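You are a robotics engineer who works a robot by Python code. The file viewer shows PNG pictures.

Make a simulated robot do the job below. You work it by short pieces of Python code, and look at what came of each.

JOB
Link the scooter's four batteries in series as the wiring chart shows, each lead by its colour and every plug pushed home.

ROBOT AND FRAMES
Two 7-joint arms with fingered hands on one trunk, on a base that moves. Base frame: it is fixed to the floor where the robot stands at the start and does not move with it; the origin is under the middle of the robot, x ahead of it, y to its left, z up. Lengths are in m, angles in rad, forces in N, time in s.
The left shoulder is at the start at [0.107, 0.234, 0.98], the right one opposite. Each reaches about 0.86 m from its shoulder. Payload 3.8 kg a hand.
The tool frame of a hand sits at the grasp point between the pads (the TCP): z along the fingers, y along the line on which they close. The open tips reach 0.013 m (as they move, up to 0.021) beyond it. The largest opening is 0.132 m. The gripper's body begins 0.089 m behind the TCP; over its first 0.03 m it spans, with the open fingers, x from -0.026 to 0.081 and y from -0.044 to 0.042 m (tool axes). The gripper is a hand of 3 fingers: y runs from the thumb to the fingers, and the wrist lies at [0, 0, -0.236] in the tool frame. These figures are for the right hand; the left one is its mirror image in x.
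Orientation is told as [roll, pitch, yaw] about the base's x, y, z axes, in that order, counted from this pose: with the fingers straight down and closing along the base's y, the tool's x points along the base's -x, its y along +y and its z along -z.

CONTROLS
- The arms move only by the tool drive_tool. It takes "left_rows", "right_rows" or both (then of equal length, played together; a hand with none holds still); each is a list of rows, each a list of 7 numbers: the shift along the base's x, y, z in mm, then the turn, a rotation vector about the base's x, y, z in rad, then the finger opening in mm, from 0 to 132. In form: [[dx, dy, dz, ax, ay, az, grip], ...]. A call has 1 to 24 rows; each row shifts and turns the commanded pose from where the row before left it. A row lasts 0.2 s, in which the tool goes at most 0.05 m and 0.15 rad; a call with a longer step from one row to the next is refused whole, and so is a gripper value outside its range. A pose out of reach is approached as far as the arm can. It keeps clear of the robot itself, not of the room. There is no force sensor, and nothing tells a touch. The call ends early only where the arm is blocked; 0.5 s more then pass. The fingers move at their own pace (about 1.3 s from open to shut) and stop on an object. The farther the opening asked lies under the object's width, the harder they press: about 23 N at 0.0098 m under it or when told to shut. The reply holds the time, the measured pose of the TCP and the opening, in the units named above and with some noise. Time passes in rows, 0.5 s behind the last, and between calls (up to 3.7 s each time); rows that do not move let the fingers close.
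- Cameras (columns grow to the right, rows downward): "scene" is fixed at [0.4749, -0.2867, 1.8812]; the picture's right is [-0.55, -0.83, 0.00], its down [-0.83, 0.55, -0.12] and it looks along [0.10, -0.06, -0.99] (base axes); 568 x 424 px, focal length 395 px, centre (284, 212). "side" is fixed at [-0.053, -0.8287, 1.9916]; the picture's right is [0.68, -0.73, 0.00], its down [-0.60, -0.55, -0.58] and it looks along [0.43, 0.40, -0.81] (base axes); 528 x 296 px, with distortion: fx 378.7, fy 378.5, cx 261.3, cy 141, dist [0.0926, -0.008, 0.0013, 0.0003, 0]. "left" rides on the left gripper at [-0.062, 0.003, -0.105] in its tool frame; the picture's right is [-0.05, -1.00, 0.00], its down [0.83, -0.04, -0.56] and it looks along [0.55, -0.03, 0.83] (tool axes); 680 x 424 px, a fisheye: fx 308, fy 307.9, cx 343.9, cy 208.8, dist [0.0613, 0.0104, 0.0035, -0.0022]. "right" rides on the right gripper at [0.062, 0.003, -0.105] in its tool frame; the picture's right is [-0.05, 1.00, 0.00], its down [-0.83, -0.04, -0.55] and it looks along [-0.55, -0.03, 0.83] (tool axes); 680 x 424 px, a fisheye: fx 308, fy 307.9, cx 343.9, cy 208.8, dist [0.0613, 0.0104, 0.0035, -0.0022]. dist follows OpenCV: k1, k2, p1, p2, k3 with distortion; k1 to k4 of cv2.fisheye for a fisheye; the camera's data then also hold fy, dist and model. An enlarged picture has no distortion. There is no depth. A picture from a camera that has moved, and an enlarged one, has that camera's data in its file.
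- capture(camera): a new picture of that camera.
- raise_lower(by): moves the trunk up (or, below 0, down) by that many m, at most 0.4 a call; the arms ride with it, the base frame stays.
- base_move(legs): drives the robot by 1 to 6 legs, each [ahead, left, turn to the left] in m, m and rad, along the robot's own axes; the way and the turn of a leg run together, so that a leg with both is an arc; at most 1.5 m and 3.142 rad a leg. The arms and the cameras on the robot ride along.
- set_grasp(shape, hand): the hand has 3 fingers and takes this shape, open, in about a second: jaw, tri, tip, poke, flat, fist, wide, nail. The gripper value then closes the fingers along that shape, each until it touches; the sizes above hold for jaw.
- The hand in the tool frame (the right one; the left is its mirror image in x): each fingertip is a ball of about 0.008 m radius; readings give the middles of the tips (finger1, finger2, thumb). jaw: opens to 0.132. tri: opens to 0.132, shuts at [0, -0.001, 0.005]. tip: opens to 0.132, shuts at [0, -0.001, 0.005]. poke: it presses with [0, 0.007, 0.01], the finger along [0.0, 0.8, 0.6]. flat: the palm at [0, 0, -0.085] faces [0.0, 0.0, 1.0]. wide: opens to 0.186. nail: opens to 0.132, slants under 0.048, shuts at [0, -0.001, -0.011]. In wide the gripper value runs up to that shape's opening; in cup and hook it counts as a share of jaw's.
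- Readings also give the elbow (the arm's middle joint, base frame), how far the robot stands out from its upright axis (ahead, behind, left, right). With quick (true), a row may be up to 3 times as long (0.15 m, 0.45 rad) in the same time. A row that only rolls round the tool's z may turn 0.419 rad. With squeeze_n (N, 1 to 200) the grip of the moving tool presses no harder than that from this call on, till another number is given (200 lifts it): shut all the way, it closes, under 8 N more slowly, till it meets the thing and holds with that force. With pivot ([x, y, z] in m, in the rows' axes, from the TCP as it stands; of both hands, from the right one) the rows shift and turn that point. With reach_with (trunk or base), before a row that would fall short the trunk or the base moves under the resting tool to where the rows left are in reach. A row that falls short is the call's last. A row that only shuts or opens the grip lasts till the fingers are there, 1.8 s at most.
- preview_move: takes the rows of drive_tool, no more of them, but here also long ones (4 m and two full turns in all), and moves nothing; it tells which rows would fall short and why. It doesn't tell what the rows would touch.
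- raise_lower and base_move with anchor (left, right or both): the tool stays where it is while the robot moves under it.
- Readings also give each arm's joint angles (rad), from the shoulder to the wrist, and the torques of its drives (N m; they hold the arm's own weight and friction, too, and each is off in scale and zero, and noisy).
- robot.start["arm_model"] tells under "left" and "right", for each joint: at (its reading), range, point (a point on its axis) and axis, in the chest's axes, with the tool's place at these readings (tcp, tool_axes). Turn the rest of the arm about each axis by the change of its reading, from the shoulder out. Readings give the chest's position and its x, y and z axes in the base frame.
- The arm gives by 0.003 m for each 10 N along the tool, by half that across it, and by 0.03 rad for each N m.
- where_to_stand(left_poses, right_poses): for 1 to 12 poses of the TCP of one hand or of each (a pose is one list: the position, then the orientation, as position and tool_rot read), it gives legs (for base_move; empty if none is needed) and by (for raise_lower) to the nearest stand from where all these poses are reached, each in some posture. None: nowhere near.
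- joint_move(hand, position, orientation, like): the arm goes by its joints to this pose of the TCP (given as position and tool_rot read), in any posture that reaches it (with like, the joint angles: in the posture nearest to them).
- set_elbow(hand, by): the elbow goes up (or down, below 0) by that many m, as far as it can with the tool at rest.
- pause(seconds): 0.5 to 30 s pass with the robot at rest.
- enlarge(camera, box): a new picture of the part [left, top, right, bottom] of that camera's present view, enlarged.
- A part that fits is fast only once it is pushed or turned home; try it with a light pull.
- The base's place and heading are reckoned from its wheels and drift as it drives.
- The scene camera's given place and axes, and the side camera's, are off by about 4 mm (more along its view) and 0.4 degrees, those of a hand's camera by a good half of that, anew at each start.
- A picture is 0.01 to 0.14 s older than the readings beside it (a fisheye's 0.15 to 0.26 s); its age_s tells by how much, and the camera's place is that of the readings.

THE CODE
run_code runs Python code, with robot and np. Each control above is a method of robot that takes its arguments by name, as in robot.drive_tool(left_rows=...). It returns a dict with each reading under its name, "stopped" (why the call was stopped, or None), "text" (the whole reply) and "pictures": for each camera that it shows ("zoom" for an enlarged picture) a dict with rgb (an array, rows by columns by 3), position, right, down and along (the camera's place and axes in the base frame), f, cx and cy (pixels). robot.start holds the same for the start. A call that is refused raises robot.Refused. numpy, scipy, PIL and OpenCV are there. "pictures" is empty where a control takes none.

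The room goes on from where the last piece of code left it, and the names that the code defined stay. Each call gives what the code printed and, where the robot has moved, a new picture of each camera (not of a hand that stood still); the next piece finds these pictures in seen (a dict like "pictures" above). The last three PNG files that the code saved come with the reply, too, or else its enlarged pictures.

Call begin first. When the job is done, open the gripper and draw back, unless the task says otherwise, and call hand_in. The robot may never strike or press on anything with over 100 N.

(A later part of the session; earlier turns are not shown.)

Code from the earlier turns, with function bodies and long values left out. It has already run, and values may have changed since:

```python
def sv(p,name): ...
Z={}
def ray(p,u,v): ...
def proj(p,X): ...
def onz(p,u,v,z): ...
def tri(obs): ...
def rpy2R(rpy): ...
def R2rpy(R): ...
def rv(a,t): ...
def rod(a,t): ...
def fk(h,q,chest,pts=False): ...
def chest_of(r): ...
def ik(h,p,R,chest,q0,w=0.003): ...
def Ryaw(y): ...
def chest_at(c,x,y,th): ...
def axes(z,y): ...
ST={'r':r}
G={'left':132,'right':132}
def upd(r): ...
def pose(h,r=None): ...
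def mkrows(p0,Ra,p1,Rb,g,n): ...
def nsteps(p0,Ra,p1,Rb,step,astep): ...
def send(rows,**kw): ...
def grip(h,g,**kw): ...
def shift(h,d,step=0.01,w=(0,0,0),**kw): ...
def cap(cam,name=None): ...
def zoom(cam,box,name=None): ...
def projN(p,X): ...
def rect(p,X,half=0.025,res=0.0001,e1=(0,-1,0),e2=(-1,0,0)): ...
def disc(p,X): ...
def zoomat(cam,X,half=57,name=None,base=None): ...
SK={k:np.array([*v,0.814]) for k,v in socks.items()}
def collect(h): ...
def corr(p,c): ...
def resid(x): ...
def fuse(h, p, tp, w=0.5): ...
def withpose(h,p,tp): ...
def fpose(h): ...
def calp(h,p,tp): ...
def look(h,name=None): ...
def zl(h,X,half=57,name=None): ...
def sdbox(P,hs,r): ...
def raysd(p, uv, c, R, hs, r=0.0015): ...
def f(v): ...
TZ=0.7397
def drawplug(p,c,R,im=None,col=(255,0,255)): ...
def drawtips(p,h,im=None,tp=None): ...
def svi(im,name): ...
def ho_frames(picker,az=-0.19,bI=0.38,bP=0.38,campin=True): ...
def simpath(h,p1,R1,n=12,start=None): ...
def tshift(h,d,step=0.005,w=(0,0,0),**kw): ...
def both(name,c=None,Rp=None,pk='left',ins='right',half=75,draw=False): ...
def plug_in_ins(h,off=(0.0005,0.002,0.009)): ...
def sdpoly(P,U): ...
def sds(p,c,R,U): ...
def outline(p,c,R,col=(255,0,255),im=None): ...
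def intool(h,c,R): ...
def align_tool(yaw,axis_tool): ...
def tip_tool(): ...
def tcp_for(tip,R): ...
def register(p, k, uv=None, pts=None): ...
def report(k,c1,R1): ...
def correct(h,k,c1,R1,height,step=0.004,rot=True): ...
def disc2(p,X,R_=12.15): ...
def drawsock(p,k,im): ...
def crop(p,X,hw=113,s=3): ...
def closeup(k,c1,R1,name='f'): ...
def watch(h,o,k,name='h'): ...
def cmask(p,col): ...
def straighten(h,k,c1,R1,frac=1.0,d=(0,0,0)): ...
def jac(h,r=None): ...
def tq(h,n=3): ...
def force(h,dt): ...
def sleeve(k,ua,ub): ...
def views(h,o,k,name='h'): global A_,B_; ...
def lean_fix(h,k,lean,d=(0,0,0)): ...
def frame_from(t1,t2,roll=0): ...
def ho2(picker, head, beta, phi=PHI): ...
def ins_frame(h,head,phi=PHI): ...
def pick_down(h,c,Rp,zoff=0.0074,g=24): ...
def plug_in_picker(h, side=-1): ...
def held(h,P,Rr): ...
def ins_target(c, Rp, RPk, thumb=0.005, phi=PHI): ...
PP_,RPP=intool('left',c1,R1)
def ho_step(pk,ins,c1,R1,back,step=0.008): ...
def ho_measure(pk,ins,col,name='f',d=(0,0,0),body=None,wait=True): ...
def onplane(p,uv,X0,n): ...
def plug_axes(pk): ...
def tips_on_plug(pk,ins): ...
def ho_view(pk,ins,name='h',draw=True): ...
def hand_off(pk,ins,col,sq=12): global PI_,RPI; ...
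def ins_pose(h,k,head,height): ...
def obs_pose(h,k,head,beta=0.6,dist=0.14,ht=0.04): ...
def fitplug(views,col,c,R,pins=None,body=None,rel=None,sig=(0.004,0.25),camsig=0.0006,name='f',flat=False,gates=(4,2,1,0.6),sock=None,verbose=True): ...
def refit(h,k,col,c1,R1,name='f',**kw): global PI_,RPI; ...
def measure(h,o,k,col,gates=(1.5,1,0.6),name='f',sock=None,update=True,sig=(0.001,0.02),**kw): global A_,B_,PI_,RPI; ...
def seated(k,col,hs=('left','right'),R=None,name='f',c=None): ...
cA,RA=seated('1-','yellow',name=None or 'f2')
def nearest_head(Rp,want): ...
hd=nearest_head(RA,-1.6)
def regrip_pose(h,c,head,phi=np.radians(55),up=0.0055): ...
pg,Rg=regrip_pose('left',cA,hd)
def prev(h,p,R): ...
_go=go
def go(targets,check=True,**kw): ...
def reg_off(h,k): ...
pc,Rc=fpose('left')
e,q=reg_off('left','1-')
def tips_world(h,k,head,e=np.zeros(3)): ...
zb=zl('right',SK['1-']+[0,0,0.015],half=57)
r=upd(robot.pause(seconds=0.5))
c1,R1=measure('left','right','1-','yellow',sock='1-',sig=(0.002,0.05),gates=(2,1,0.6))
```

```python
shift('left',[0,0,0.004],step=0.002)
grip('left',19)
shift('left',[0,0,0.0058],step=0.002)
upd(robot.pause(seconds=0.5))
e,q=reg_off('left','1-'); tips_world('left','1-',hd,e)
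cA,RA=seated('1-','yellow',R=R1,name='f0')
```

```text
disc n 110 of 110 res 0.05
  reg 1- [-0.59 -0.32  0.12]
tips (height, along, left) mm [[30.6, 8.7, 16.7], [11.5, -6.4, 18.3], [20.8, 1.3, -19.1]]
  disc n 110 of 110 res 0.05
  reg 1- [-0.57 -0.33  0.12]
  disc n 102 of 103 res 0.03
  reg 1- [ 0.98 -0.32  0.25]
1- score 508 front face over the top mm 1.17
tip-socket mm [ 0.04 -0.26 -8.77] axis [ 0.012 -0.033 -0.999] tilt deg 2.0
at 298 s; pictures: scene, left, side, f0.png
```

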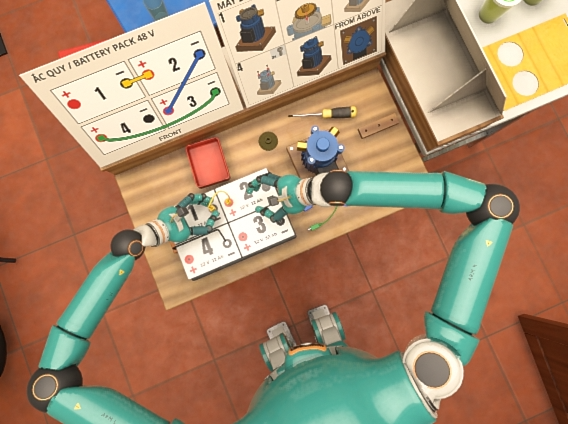

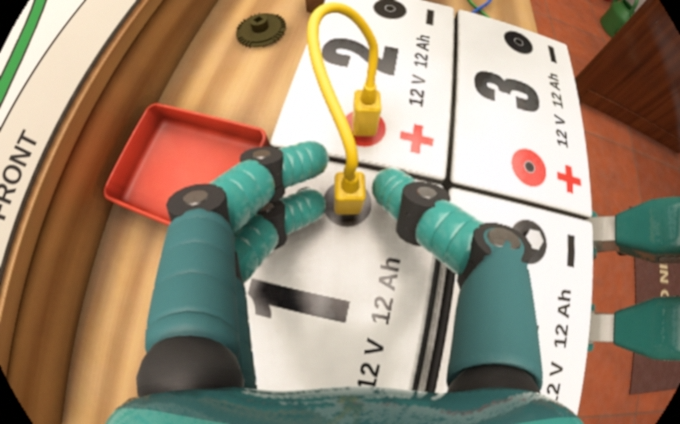

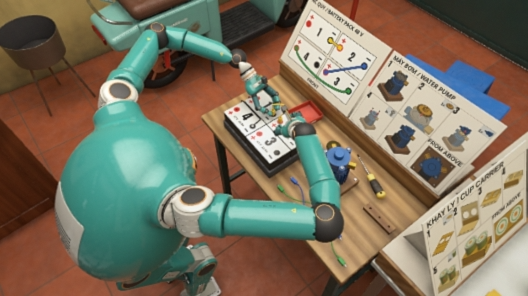

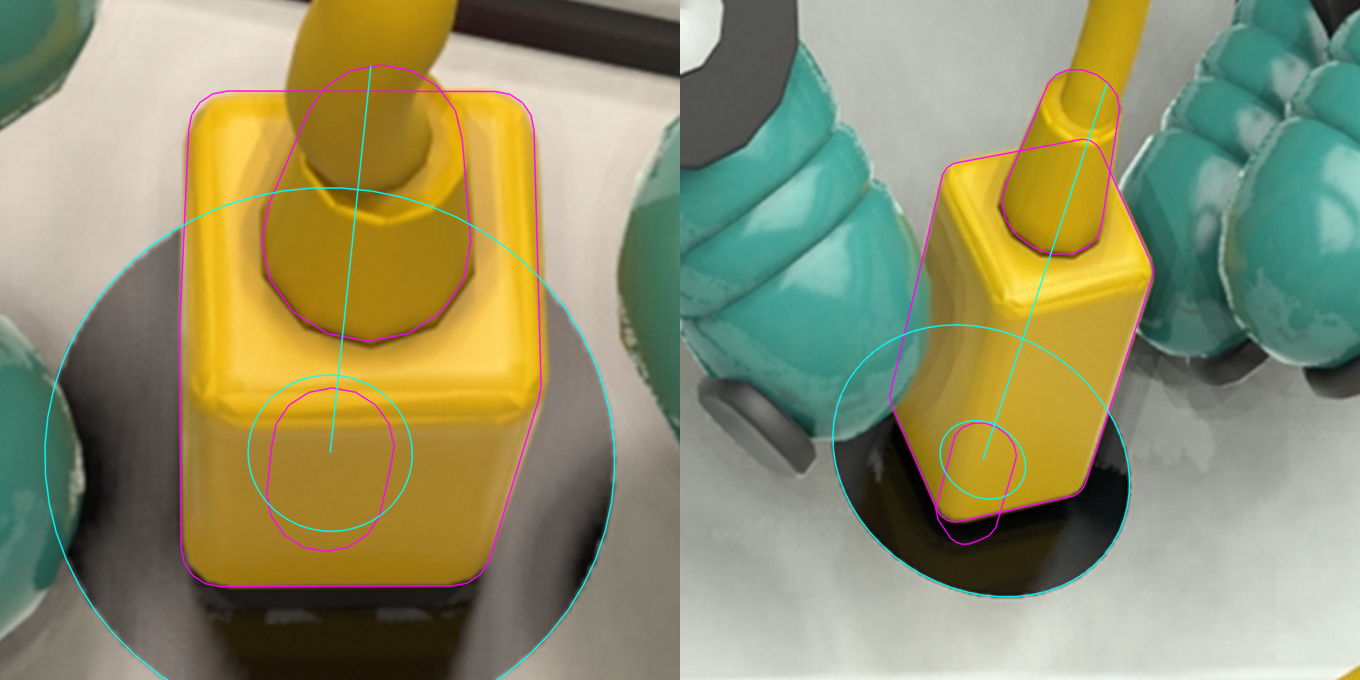

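```python
shift('left',[0.0004,0.0014,0.0012])
r=grip('left',0,squeeze_n=20); print(r['left_opening'],r['left_fingertips'],r['left_joint torques'])
e,q=reg_off('left','1-'); PI_,RPI=intool('left',cA-e,RA)
shift('left',[0,-0.0005,-0.011],step=0.002)
c1,R1=measure('left','right','1-','yellow',sock='1-',sig=(0.002,0.05),gates=(3,2,1,0.6)); tips_world('left','1-',hd,e)
```

```text
0.0054 [[-0.0117, 0.0084, 0.0038], [0.0116, 0.012, 0.0061], [0.0004, -0.011, 0.0036]] [16.68, 6.02, 8.3, -0.63, 0.47, -0.44, -0.19]
  disc n 67 of 69 res 0.03
  reg 1- [ 0.96 -0.15  0.01]
  disc n 111 of 111 res 0.03
  reg 1- [ 1.25 -0.47  0.28]
  disc n 46 of 50 res 0.04
  reg 1- [ 0.02 -0.54  0.18]
fit pts [63, 80] cost 15.0 sd mm [0.17 0.18 0.36] rad [0.012 0.005 0.005] cam shift [-0.2  0.1 -0.  -0.2 -0.2  0. ]
tip-socket mm [-0.72 -0.44 -8.8 ] axis [-0.118 -0.059 -0.991] tilt deg 7.6
in hand [6.5 0.8 8.8] [ 0.729 -0.142  0.669] 0.0062 tq [8.05, 5.3, -0.26, -1.61, -1.31, 0.97, -0.21] tcp [ 0.6865 -0.1958  0.8638]
[[-0.0123, 0.0065, 0.004], [0.0121, 0.0116, 0.005], [0.0006, -0.0102, 0.0031]]
tips (height, along, left) mm [[31.3, 6.8, 8.2], [11.9, -7.9, 13.7], [21.5, -2.0, -8.3]]
at 302 s; pictures: scene, left, side, f.png
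```

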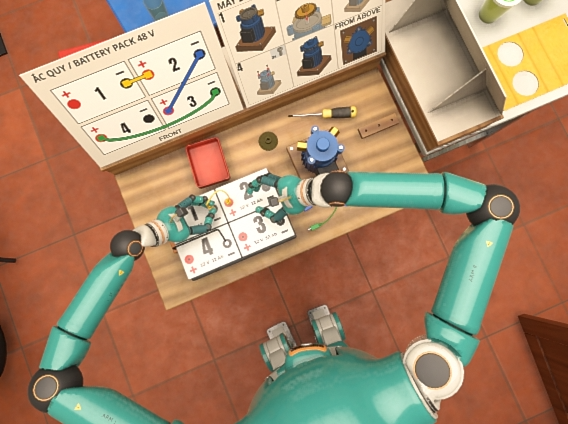

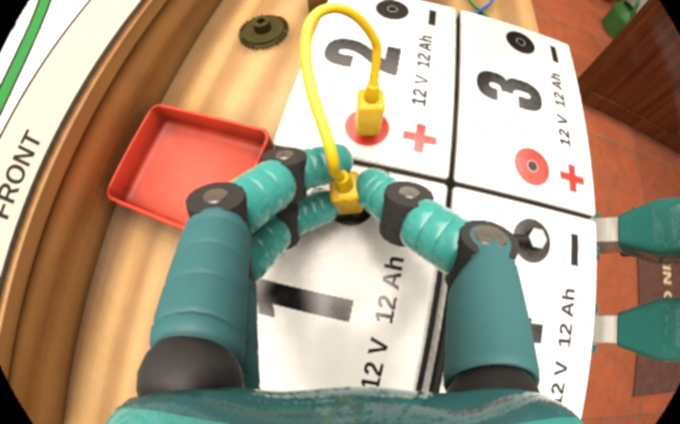

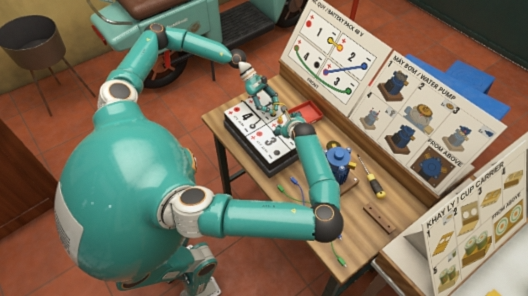

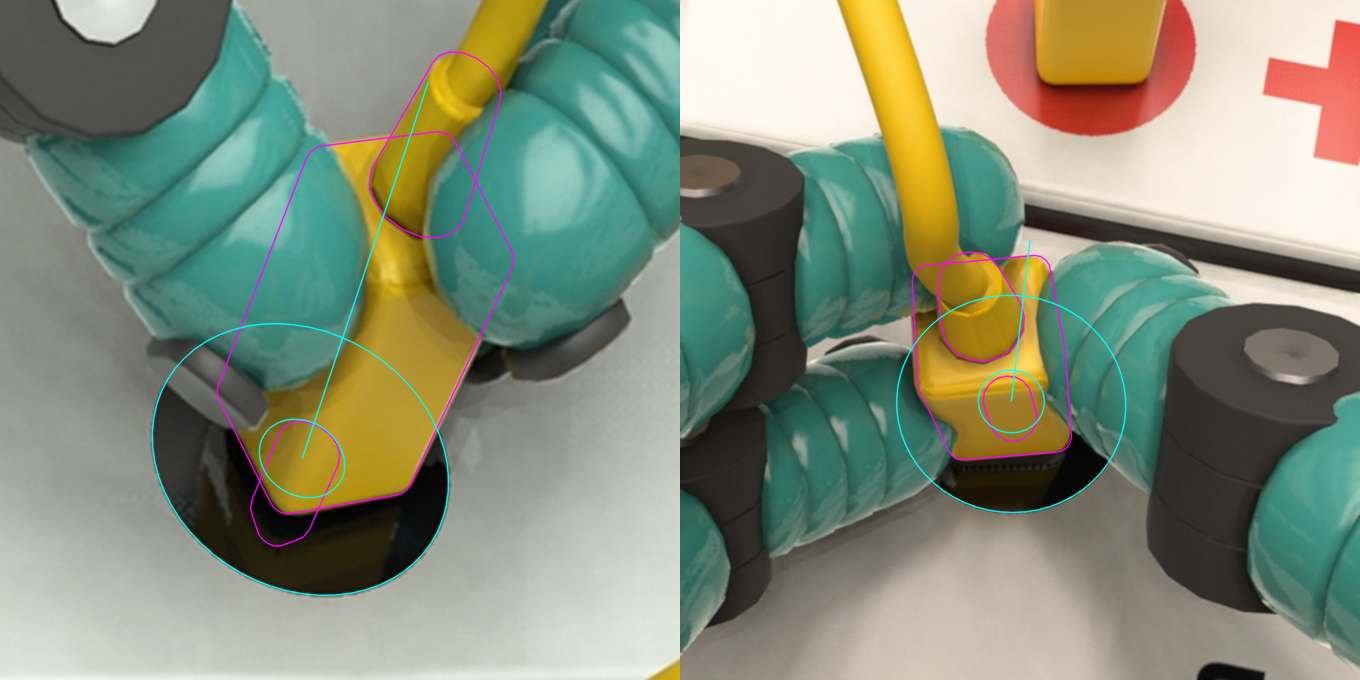

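```python
grip('left',0,squeeze_n=13)
lean_fix('left','1-',(0.118,0.059))
c1,R1=measure('left','right','1-','yellow',sock='1-',sig=(0.002,0.06),gates=(3,2,1,0.6)); tips_world('left','1-',hd,e)
```

```text
disc n 95 of 98 res 0.03
  reg 1- [ 0.96 -0.25  0.29]
  disc n 41 of 43 res 0.04
  reg 1- [-0.06 -0.29  0.08]
fit pts [60, 84] cost 7.4 sd mm [0.17 0.18 0.37] rad [0.012 0.005 0.005] cam shift [-0.1  0.1  0.  -0.  -0.1 -0. ]
tip-socket mm [-0.09 -0.13 -9.63] axis [-0.015 -0.009 -1.   ] tilt deg 1.0
in hand [6.5 1.  8.6] [ 0.722 -0.153  0.674] 0.0062 tq [9.13, 3.94, 1.11, -1.39, -0.54, 1.0, -0.21] tcp [ 0.6835 -0.1976  0.8631]
[[-0.0123, 0.0065, 0.004], [0.0121, 0.0116, 0.005], [0.0002, -0.0113, 0.0028]]
tips (height, along, left) mm [[30.7, 9.1, 4.4], [12.9, -6.7, 12.0], [19.9, -0.3, -12.1]]
at 304 s; pictures: scene, left, side, f.png
```

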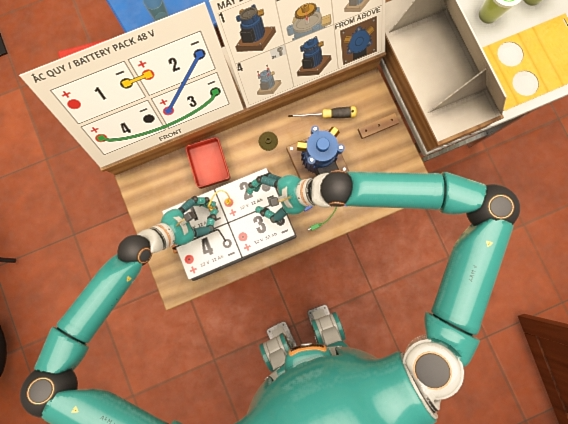

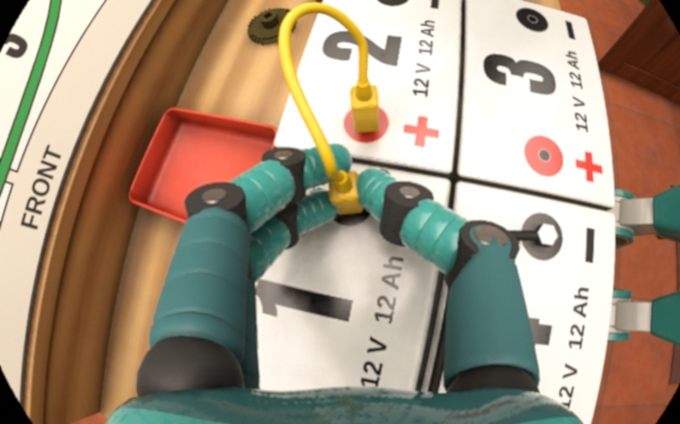

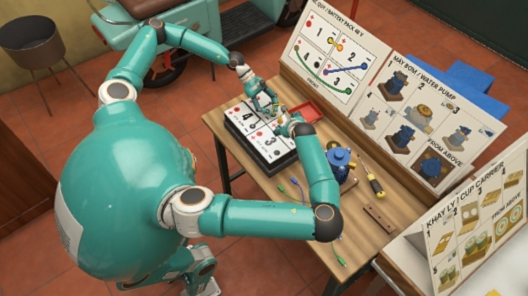

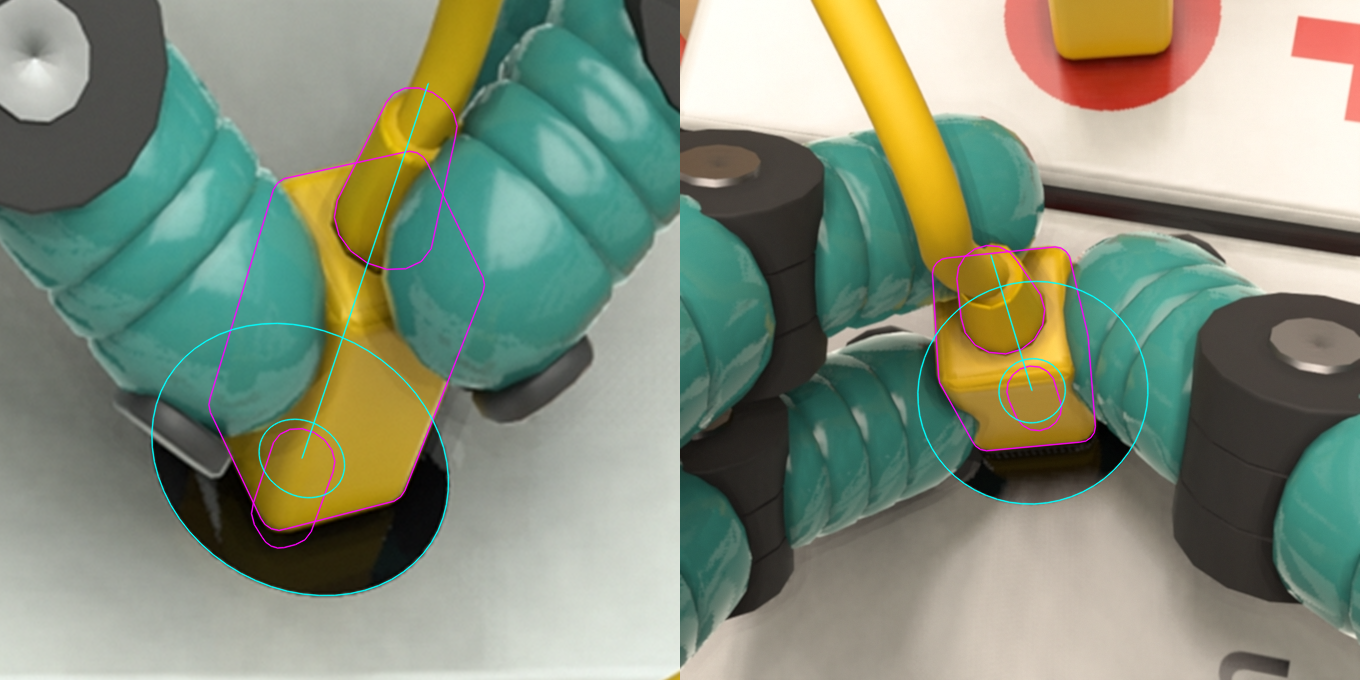

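```python
lean_fix('left','1-',(0.015,0.009),d=(0,0,-0.003))
c1,R1=measure('left','right','1-','yellow',sock='1-',sig=(0.002,0.06),name='f0')
shift('left',[0,0,0.010],step=0.002); print(tq('left',1))
grip('left',16); grip('left',30)
shift('left',[0,0,0.004],step=0.002)
tshift('left',[0,0,-0.06],step=0.008)
upd(robot.pause(seconds=1))
seated('1-','yellow',R=R1,name='f1'); seated('2+','yellow',name='f2');
```

```text
disc n 93 of 94 res 0.03
  reg 1- [ 1.03 -0.28  0.31]
  disc n 44 of 45 res 0.05
  reg 1- [ 0.01 -0.35  0.1 ]
fit pts [60, 82] cost 8.0 sd mm [0.17 0.18 0.38] rad [0.012 0.005 0.005] cam shift [-0.1  0.1  0.   0.  -0.1 -0. ]
tip-socket mm [ 0.01 -0.14 -9.81] axis [-0.006 -0.011 -1.   ] tilt deg 0.7
in hand [6.2 1.2 8.2] [ 0.713 -0.161  0.682] 0.0065 tq [5.74, 3.67, -2.09, -1.43, -0.94, 2.1, -0.19] tcp [ 0.6829 -0.1978  0.8623]
[[-0.0123, 0.0065, 0.004], [0.0121, 0.0116, 0.005], [0.0002, -0.0113, 0.0028]]
[13.78  4.79  6.33 -1.38  0.18 -0.04 -0.19]
  disc n 136 of 136 res 0.04
  reg 1- [0.31 0.02 0.02]
  disc n 129 of 129 res 0.03
  reg 1- [ 1.45 -0.31  0.47]
1- score 447 front face over the top mm -0.05
tip-socket mm [ -0.01  -0.19 -10.  ] axis [-0.006 -0.013 -1.   ] tilt deg 0.9
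  disc n 141 of 141 res 0.04
  reg 2+ [ 0.5  -0.02  0.04]
  disc n 128 of 128 res 0.03
  reg 2+ [ 1.44 -0.2   0.52]
2+ score 387 front face over the top mm 0.02
tip-socket mm [ 0.18 -0.17 -9.93] axis [ 0.003 -0.005 -1.   ] tilt deg 0.3
at 313 s; pictures: scene, left, side, f0.png, f1.png, f2.png
```

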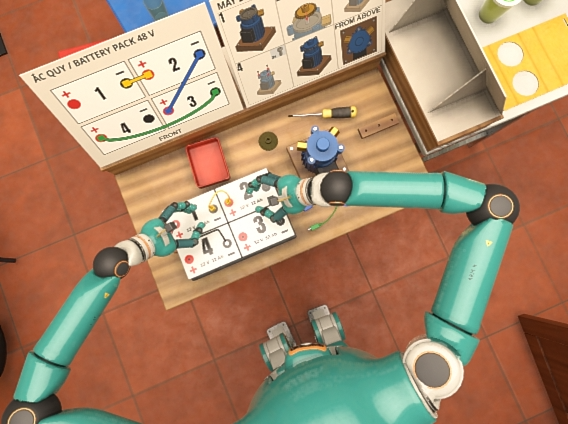

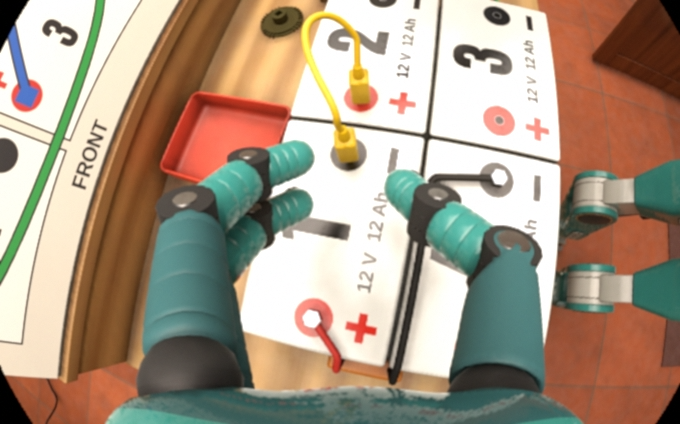

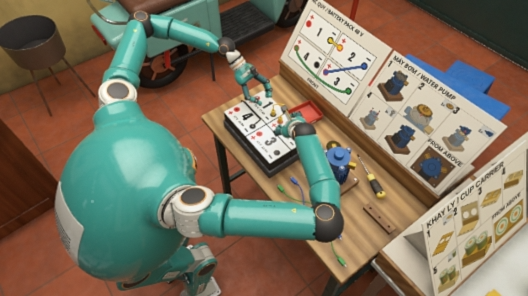

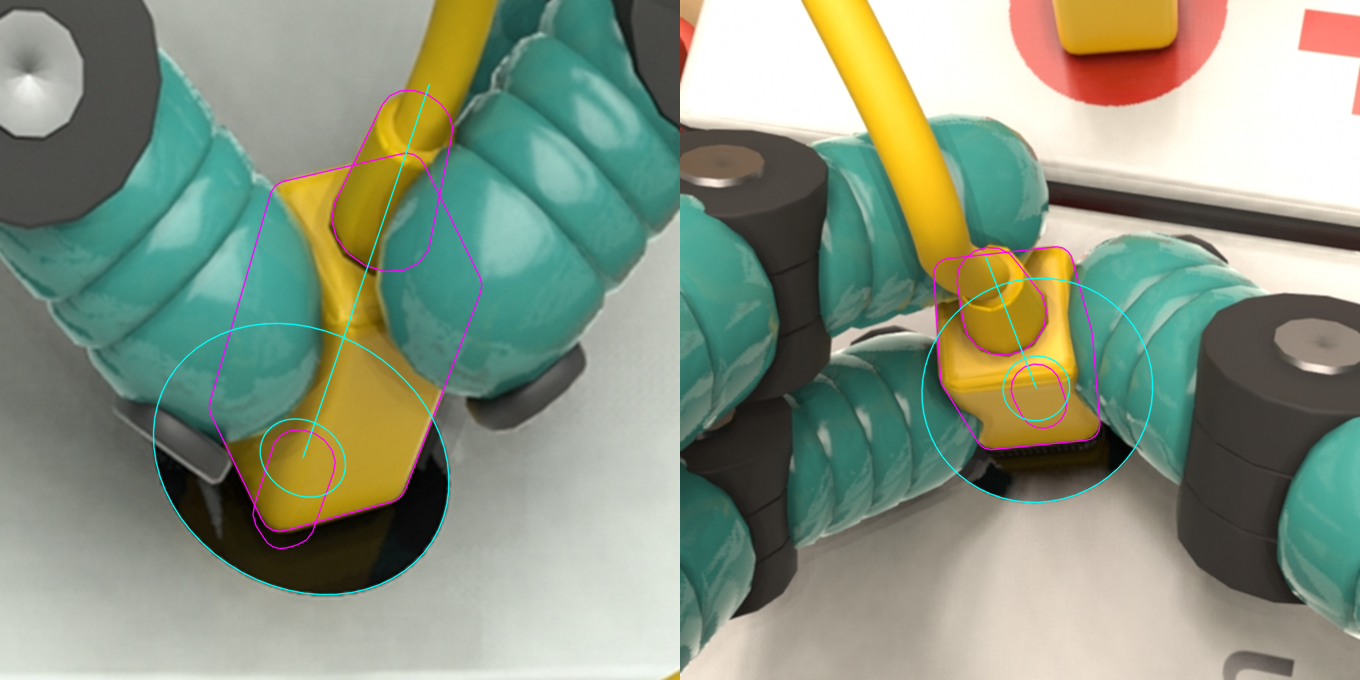

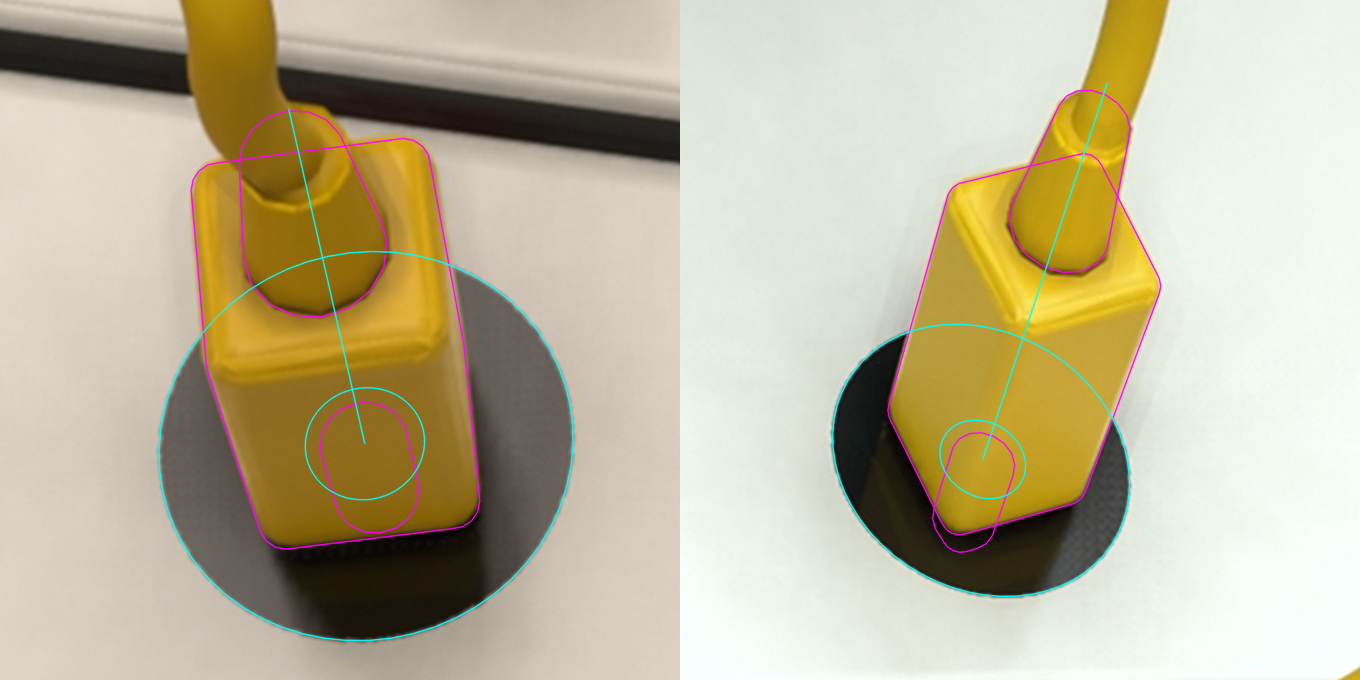

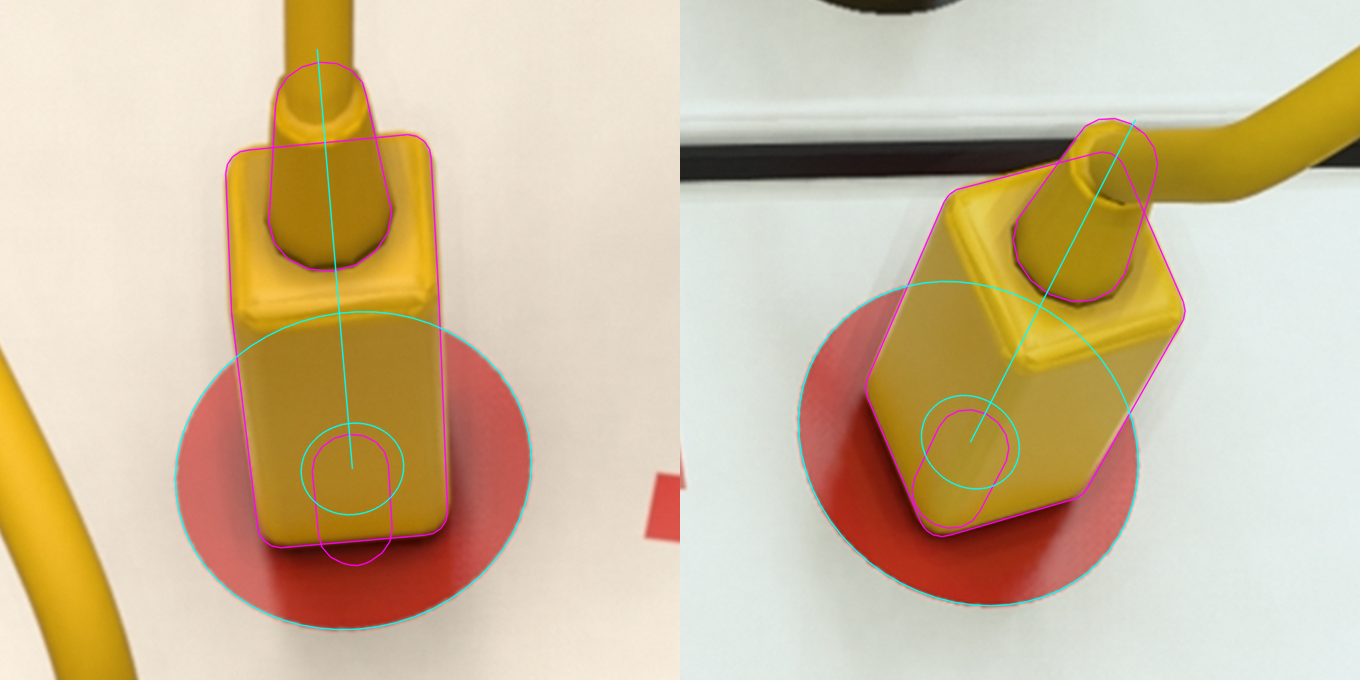

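```python
go({'left':([0.66,-0.05,1.05],ins_frame('left',-1.4,0.7))})
def ho3(picker,head,beta,gam,phi):
    RP,RI,a=ho2(picker,head,beta,phi); Q=rv(RP[:,2],gam*(1 if picker=='right' else -1))
    return Q@RP,Q@RI,Q@a
ch=chest_of(ST['r']); PHI=np.radians(52)
for Hh in ([0.66,-0.30,1.07],[0.66,-0.30,1.15]):
  for head,beta,gam in [(0.12,0.65,0),(0.12,0.65,0.3),(0.3,0.6,0.3),(0.45,0.5,0.3),(0.45,0.7,0.2)]:
    RP,RI,a=ho3('right',head,beta,gam,PHI)
    qa,ea,ma=ik('right',np.array(Hh),RP,ch,np.array([2.02,0.89,-1.4,2.13,2.3,-1.22,1.5]))
    qb,eb,mb=ik('left',np.array(Hh)-RI[:,2]*0.05,RI,ch,np.array([1.7,1.1,-1.2,1.5,-1.0,0.8,-2.2]))
    print(Hh[2],head,beta,gam,'R',qa.round(2),round(ea,3),round(ma,2),'L',qb.round(2),round(eb,3),round(mb,2),'a',a.round(2),'zI',RI[:,2].round(2))
def clen(p,pts,z): 
    P=np.array([onz(p,*u,z) for u in pts]); return np.linalg.norm(np.diff(P,axis=0),axis=1).sum()
print('blue',clen(Z['c'],[(92,241),(130,236),(180,241),(220,248),(245,242),(270,213),(295,180),(320,159),(343,150)],0.742),'green',clen(Z['c'],[(122,317),(150,295),(175,258),(192,220),(225,180),(260,159),(295,155),(330,168),(380,183),(420,189),(460,182)],0.742))
```

```text
1.07 0.12 0.65 0 R [ 2.02  1.03 -1.16  2.12  0.97 -1.37  2.88] 0.0 0.12 L [ 1.9   1.01 -1.1   1.3  -0.63  1.18 -1.86] 0.0 0.82 a [-0.6  -0.07 -0.8 ] zI [-0.28 -0.83 -0.49]
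1.07 0.12 0.65 0.3 R [ 1.75  0.88 -0.81  2.11  0.86 -1.61  3.  ] 0.0 0.0 L [ 2.09  0.73 -1.18  0.8  -0.71  1.64 -1.93] 0.0 0.37 a [-0.61  0.22 -0.76] zI [-0.42 -0.63 -0.65]
1.07 0.3 0.6 0.3 R [ 1.85  1.09 -1.    2.15  0.96 -1.23  2.96] 0.0 0.04 L [ 2.08  0.91 -1.22  1.16 -0.74  1.36 -1.71] 0.0 0.65 a [-0.6   0.12 -0.79] zI [-0.27 -0.68 -0.68]
1.07 0.45 0.5 0.3 R [ 1.66  1.13 -0.85  2.18  0.92 -1.07  2.78] 0.0 0.22 L [ 2.13  1.02 -1.27  1.41 -0.85  1.17 -1.5 ] 0.0 0.84 a [-0.54  0.07 -0.84] zI [-0.11 -0.69 -0.72]
1.07 0.45 0.7 0.2 R [ 1.99  1.17 -1.15  2.06  1.23 -1.04  2.64] 0.0 0.37 L [ 2.    1.08 -1.21  1.44 -0.72  1.06 -1.52] 0.0 0.95 a [-0.65 -0.1  -0.75] zI [-0.16 -0.8  -0.58]
1.15 0.12 0.65 0 R [ 2.27  1.08 -1.22  2.01  1.2  -1.34  2.8 ] 0.0 0.2 L [ 2.04  0.98 -1.08  1.17 -0.61  1.3  -1.78] 0.0 0.7 a [-0.6  -0.07 -0.8 ] zI [-0.28 -0.83 -0.49]
1.15 0.12 0.65 0.3 R [ 2.02  0.96 -0.89  2.    1.09 -1.56  3.  ] 0.0 0.0 L [ 2.26  0.61 -1.13  0.46 -0.74  1.85 -1.93] 0.0 0.16 a [-0.61  0.22 -0.76] zI [-0.42 -0.63 -0.65]
1.15 0.3 0.6 0.3 R [ 2.13  1.15 -1.11  2.05  1.2  -1.2   2.91] 0.0 0.09 L [ 2.22  0.85 -1.19  0.96 -0.71  1.53 -1.67] 0.0 0.48 a [-0.6   0.12 -0.79] zI [-0.27 -0.68 -0.68]
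1.15 0.45 0.5 0.3 R [ 1.98  1.21 -0.99  2.09  1.17 -1.03  2.77] 0.0 0.24 L [ 2.27  0.97 -1.24  1.23 -0.81  1.33 -1.48] 0.0 0.68 a [-0.54  0.07 -0.84] zI [-0.11 -0.69 -0.72]
1.15 0.45 0.7 0.2 R [ 2.25  1.2  -1.25  1.94  1.47 -1.05  2.54] 0.0 0.47 L [ 2.14  1.05 -1.18  1.3  -0.69  1.21 -1.45] 0.0 0.8 a [-0.65 -0.1  -0.75] zI [-0.16 -0.8  -0.58]
blue 0.22681986925499487 green 0.32607269214072815
at 315 s; pictures: scene, left, side
```

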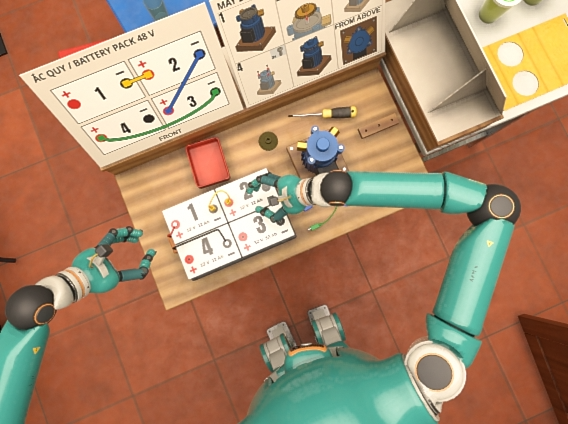

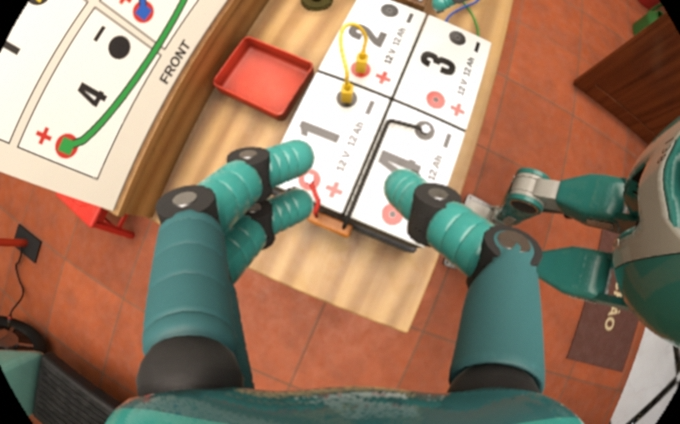

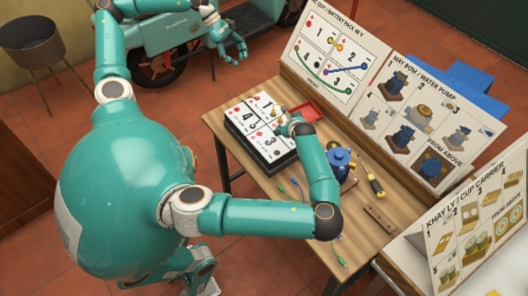

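```python
off=np.mean([SK[k]-onz(Z['b0'] if 'b0' in Z else robot.start['pictures']['scene'],*uv,0.8396) for k,uv in [('1-',(213.2,208.6)),('2-',(265.7,187.0)),('3-',(280,221.1)),('4+',(189.3,259.3))]],0); print(off)
Xb=onz(Z['c'],369,145,0.7525)+off; Xb[2]=0.7461
t1=onz(Z['c'],396,141,0.746); t2=onz(Z['c'],343,150,0.746); azb=np.arctan2(*(t1-t2)[[1,0]]); print(Xb,azb)
G['right']=24
go({'right':([0.60,-0.40,1.05],None)})
go({'right':([0.50,-0.62,1.0],Ryaw(azb))})
go({'right':([Xb[0],Xb[1],0.86],Ryaw(azb))},quiet=False)
upd(robot.pause(seconds=0.5))
z=zl('right',Xb,half=75)
cB,RB_=fitplug([z],'blue',Xb,rv([0,0,1],azb),camsig=0.0001,flat=0.7461,gates=(6,3,1.5,0.6),sig=(0.01,0.2)); print(cB,np.arctan2(RB_[1,0],RB_[0,0]))
```

```text
[-0.0028  0.0012  0.    ]
[ 0.4988 -0.6636  0.7461] -1.9848162267816694
right at [ 0.4987 -0.663   0.8595] err mm [-0.   0.6 -0.5] rad [-0.002  0.001 -0.001] q [1.66, 1.66, -1.38, 1.78, 1.73, -1.34, 0.71] open 0.024
fit pts [128] cost 10.9 sd mm [0.11 0.14 0.19] rad [0.006 0.01  0.003] cam shift [ 0.  0. -0.]
[ 0.4959 -0.6673  0.7462] -1.9735597487062537
at 323 s; pictures: scene, right, side, f.png
```

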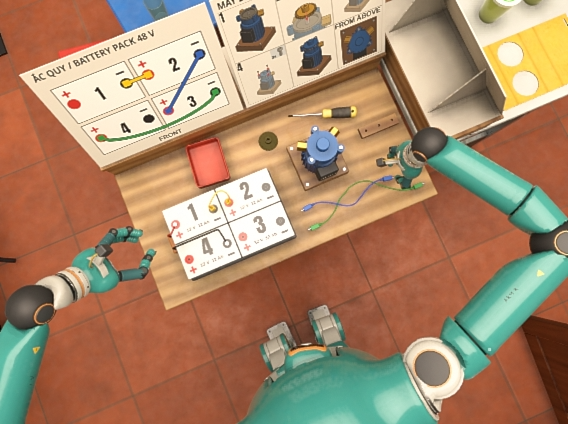

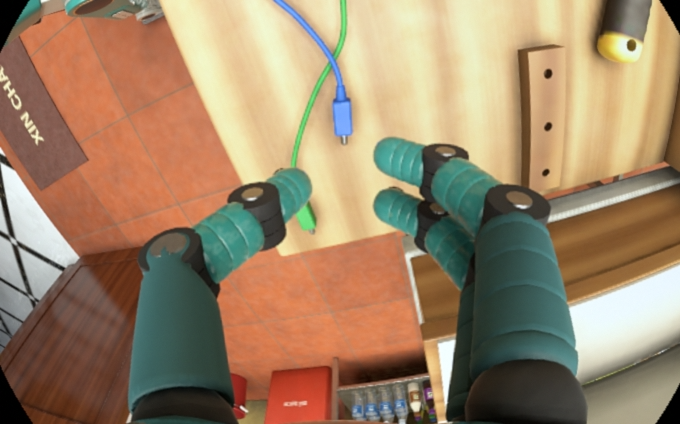

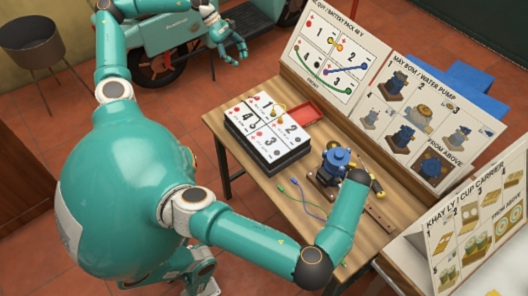

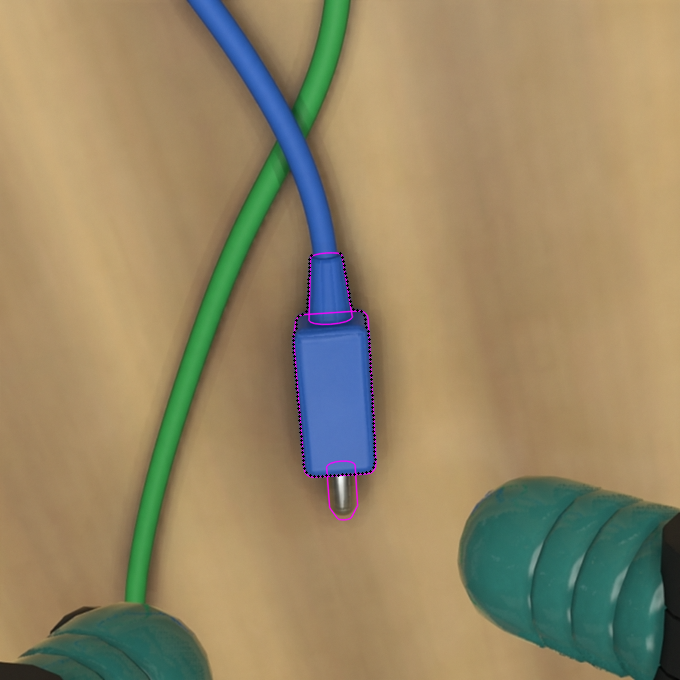

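```python
def pick(h,col,c,Rp,zs,g=22):
    az=np.arctan2(Rp[1,0],Rp[0,0]); yaw=az if h=='right' else az+np.pi
    G[h]=g
    go({h:([c[0],c[1],zs+0.036],Ryaw(yaw))},step=0.015); upd(robot.pause(seconds=0.5))
    z=zl(h,c+[0,0,0.005],half=75)
    c,Rp=fitplug([z],col,c,Rp,camsig=0.0001,flat=zs+0.0064,gates=(3,1.5,1,0.6),name='f0'); print(c,intool(h,c,Rp)[0])
    pick_down(h,c,Rp,g=g)
def check_pick(h,col,name='f'):
    global PP_,RPP
    upd(robot.pause(seconds=0.5))
    c,Rp=plug_in_picker(h); z=zl(h,c,half=75)
    c1,R1=fitplug([z],col,c,Rp,camsig=0.0001,gates=(2,1.5,1,0.6),sig=(0.001,0.1),name=name); PP_,RPP=intool(h,c1,R1); print(PP_*1000,RPP,ST['r'][h+'_opening'])
pick('right','blue',cB,RB_,TZ,g=21)
shift('right',[0,0.003,0.02],step=0.006)
check_pick('right','blue')
```

```text
fit pts [203] cost 21.1 sd mm [0.11 0.14 0.18] rad [0.006 0.01  0.003] cam shift [-0.  -0.  -0.1]
[ 0.4961 -0.6672  0.7464] [ 0.0013 -0.0001  0.0285]
at [ 0.495  -0.6655  0.7557] [-0.0012  0.0017  0.0094]
0.0087 [[0.0115, 0.012, 0.0048], [-0.0119, 0.0103, 0.0055], [0.0003, -0.0143, 0.0038]]
fit pts [170] cost 13.2 sd mm [0.18 0.28 0.55] rad [0.01  0.026 0.003] cam shift [ 0. -0. -0.]
[ 0.7    -1.1988  6.3477] [[-0.9976 -0.0233 -0.0648]
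 [-0.022   0.9995 -0.0213]
 [ 0.0652 -0.0198 -0.9977]] 0.0087
at 330 s; pictures: scene, right, side, f0.png, f.png
```

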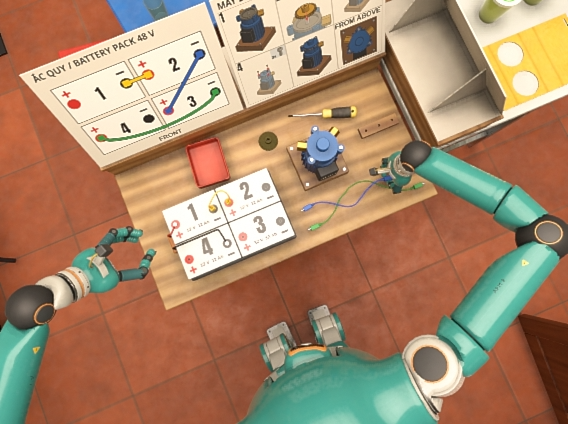

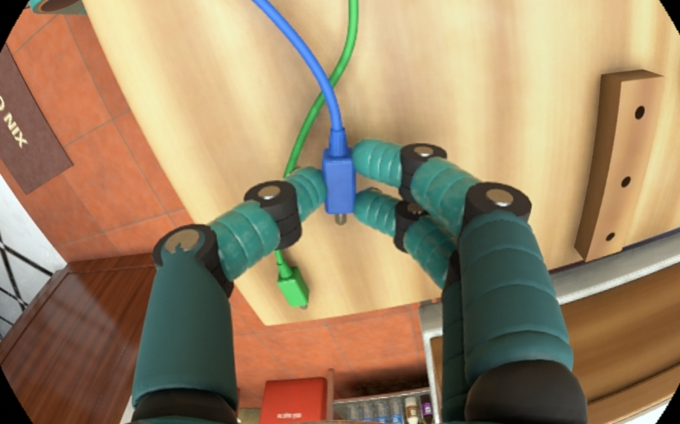

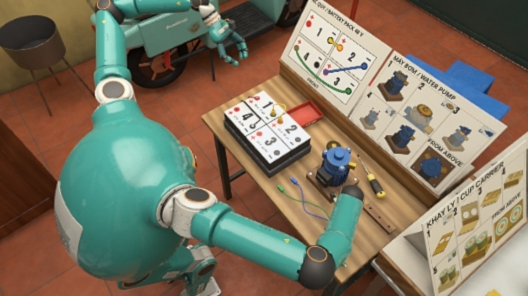

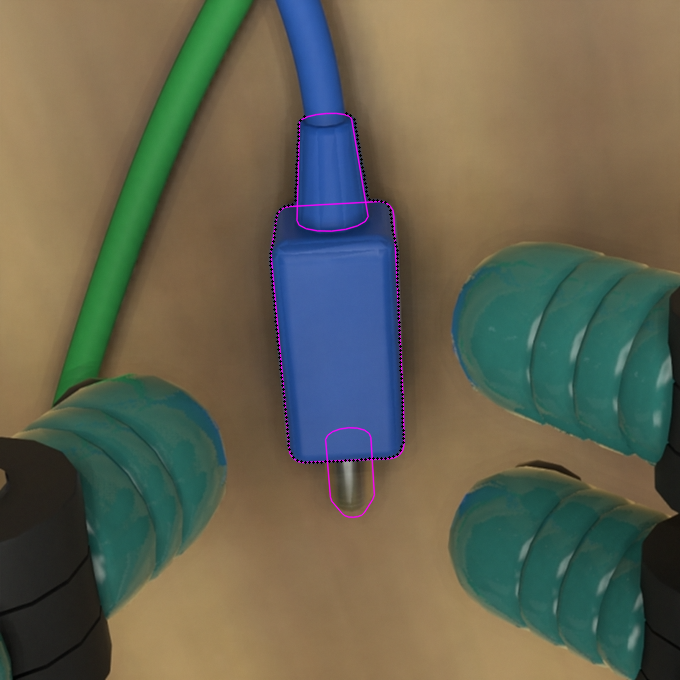

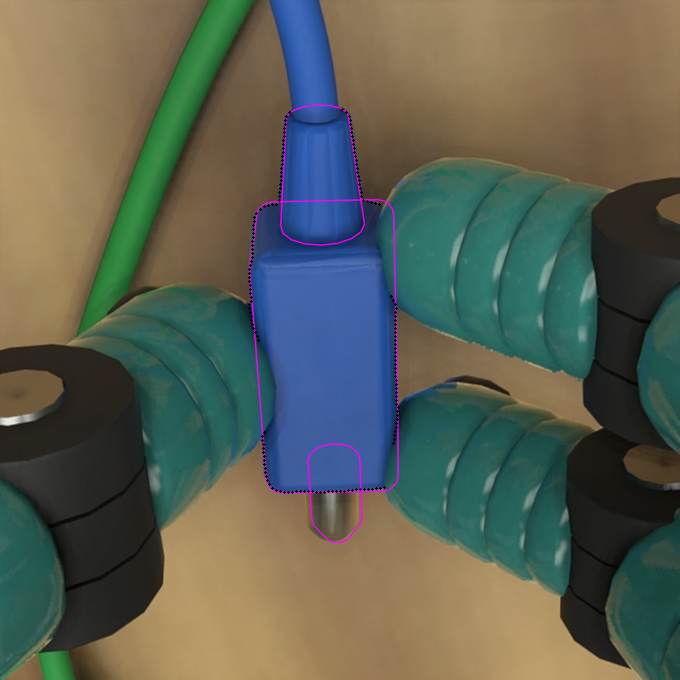

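```python
go({'right':([0.505,-0.61,0.89],None)},step=0.015)
go({'right':([0.52,-0.52,0.99],None)},step=0.015)
go({'right':([0.54,-0.47,1.05],None)},step=0.012)
upd(robot.pause(seconds=0.5)); sv(cap('side'),'a.png')
go({'right':([0.55,-0.45,1.14],None)},step=0.012)
RP,RI,a_=ho3('right',0.5,0.6,0.3,PHI); H=np.array([0.63,-0.31,1.11])
go({'right':(H,RP)},step=0.01,astep=0.06,quiet=False)
upd(robot.pause(seconds=1.5))
def ins_target(c,Rp,RPk,thumb=0.005,phi=None):
    phi=phi or PHI
    a=Rp[:,0]; w=-Rp[:,2]; u=np.cross(a,w); u*=np.sign(u@(-RPk[:,1]))
    R=axes(a*np.cos(phi)-u*np.sin(phi),w)
    return c-a*thumb-R[:,2]*0.0053,R
c,Rp=held('right',PP_,RPP); pI,RI=ins_target(c,Rp,RP)
G['left']=32
go({'left':([0.68,-0.12,1.15],None)})
go({'left':(pI-RI[:,2]*0.08,RI)},step=0.02,quiet=False)
upd(robot.pause(seconds=0.5))
za=zl('right',c,half=75); zb=zl('left',c,half=57)
c1,R1=fitplug([za,zb],'blue',c,Rp,camsig=[0.0001,0.001],gates=(3,1.5,1,0.6),sig=(0.001,0.1)); print(intool('right',c1,R1))
```

```text
right at [ 0.6311 -0.3105  1.1108] err mm [ 1.1 -0.5  0.8] rad [-0.005  0.002 -0.003] q [2.26, 1.35, -1.37, 2.17, 1.31, -0.85, 2.76] open 0.0094
left at [ 0.6502 -0.247   1.1719] err mm [0.6 0.2 0.2] rad [-0.007  0.002 -0.002] q [2.26, 1.08, -1.27, 1.36, -0.74, 1.27, -1.46] open 0.0297
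fit pts [148, 84] cost 17.8 sd mm [0.15 0.19 0.37] rad [0.01  0.006 0.004] cam shift [ 0.  -0.  -0.  -1.1  0.   0.6]
(array([ 0.0004, -0.0015,  0.007 ]), array([[-0.9983, -0.051 ,  0.0295],
       [-0.0509,  0.9987,  0.0038],
       [-0.0297,  0.0023, -0.9996]]))
at 351 s; pictures: scene, right, left, side, a.png, f.png
```

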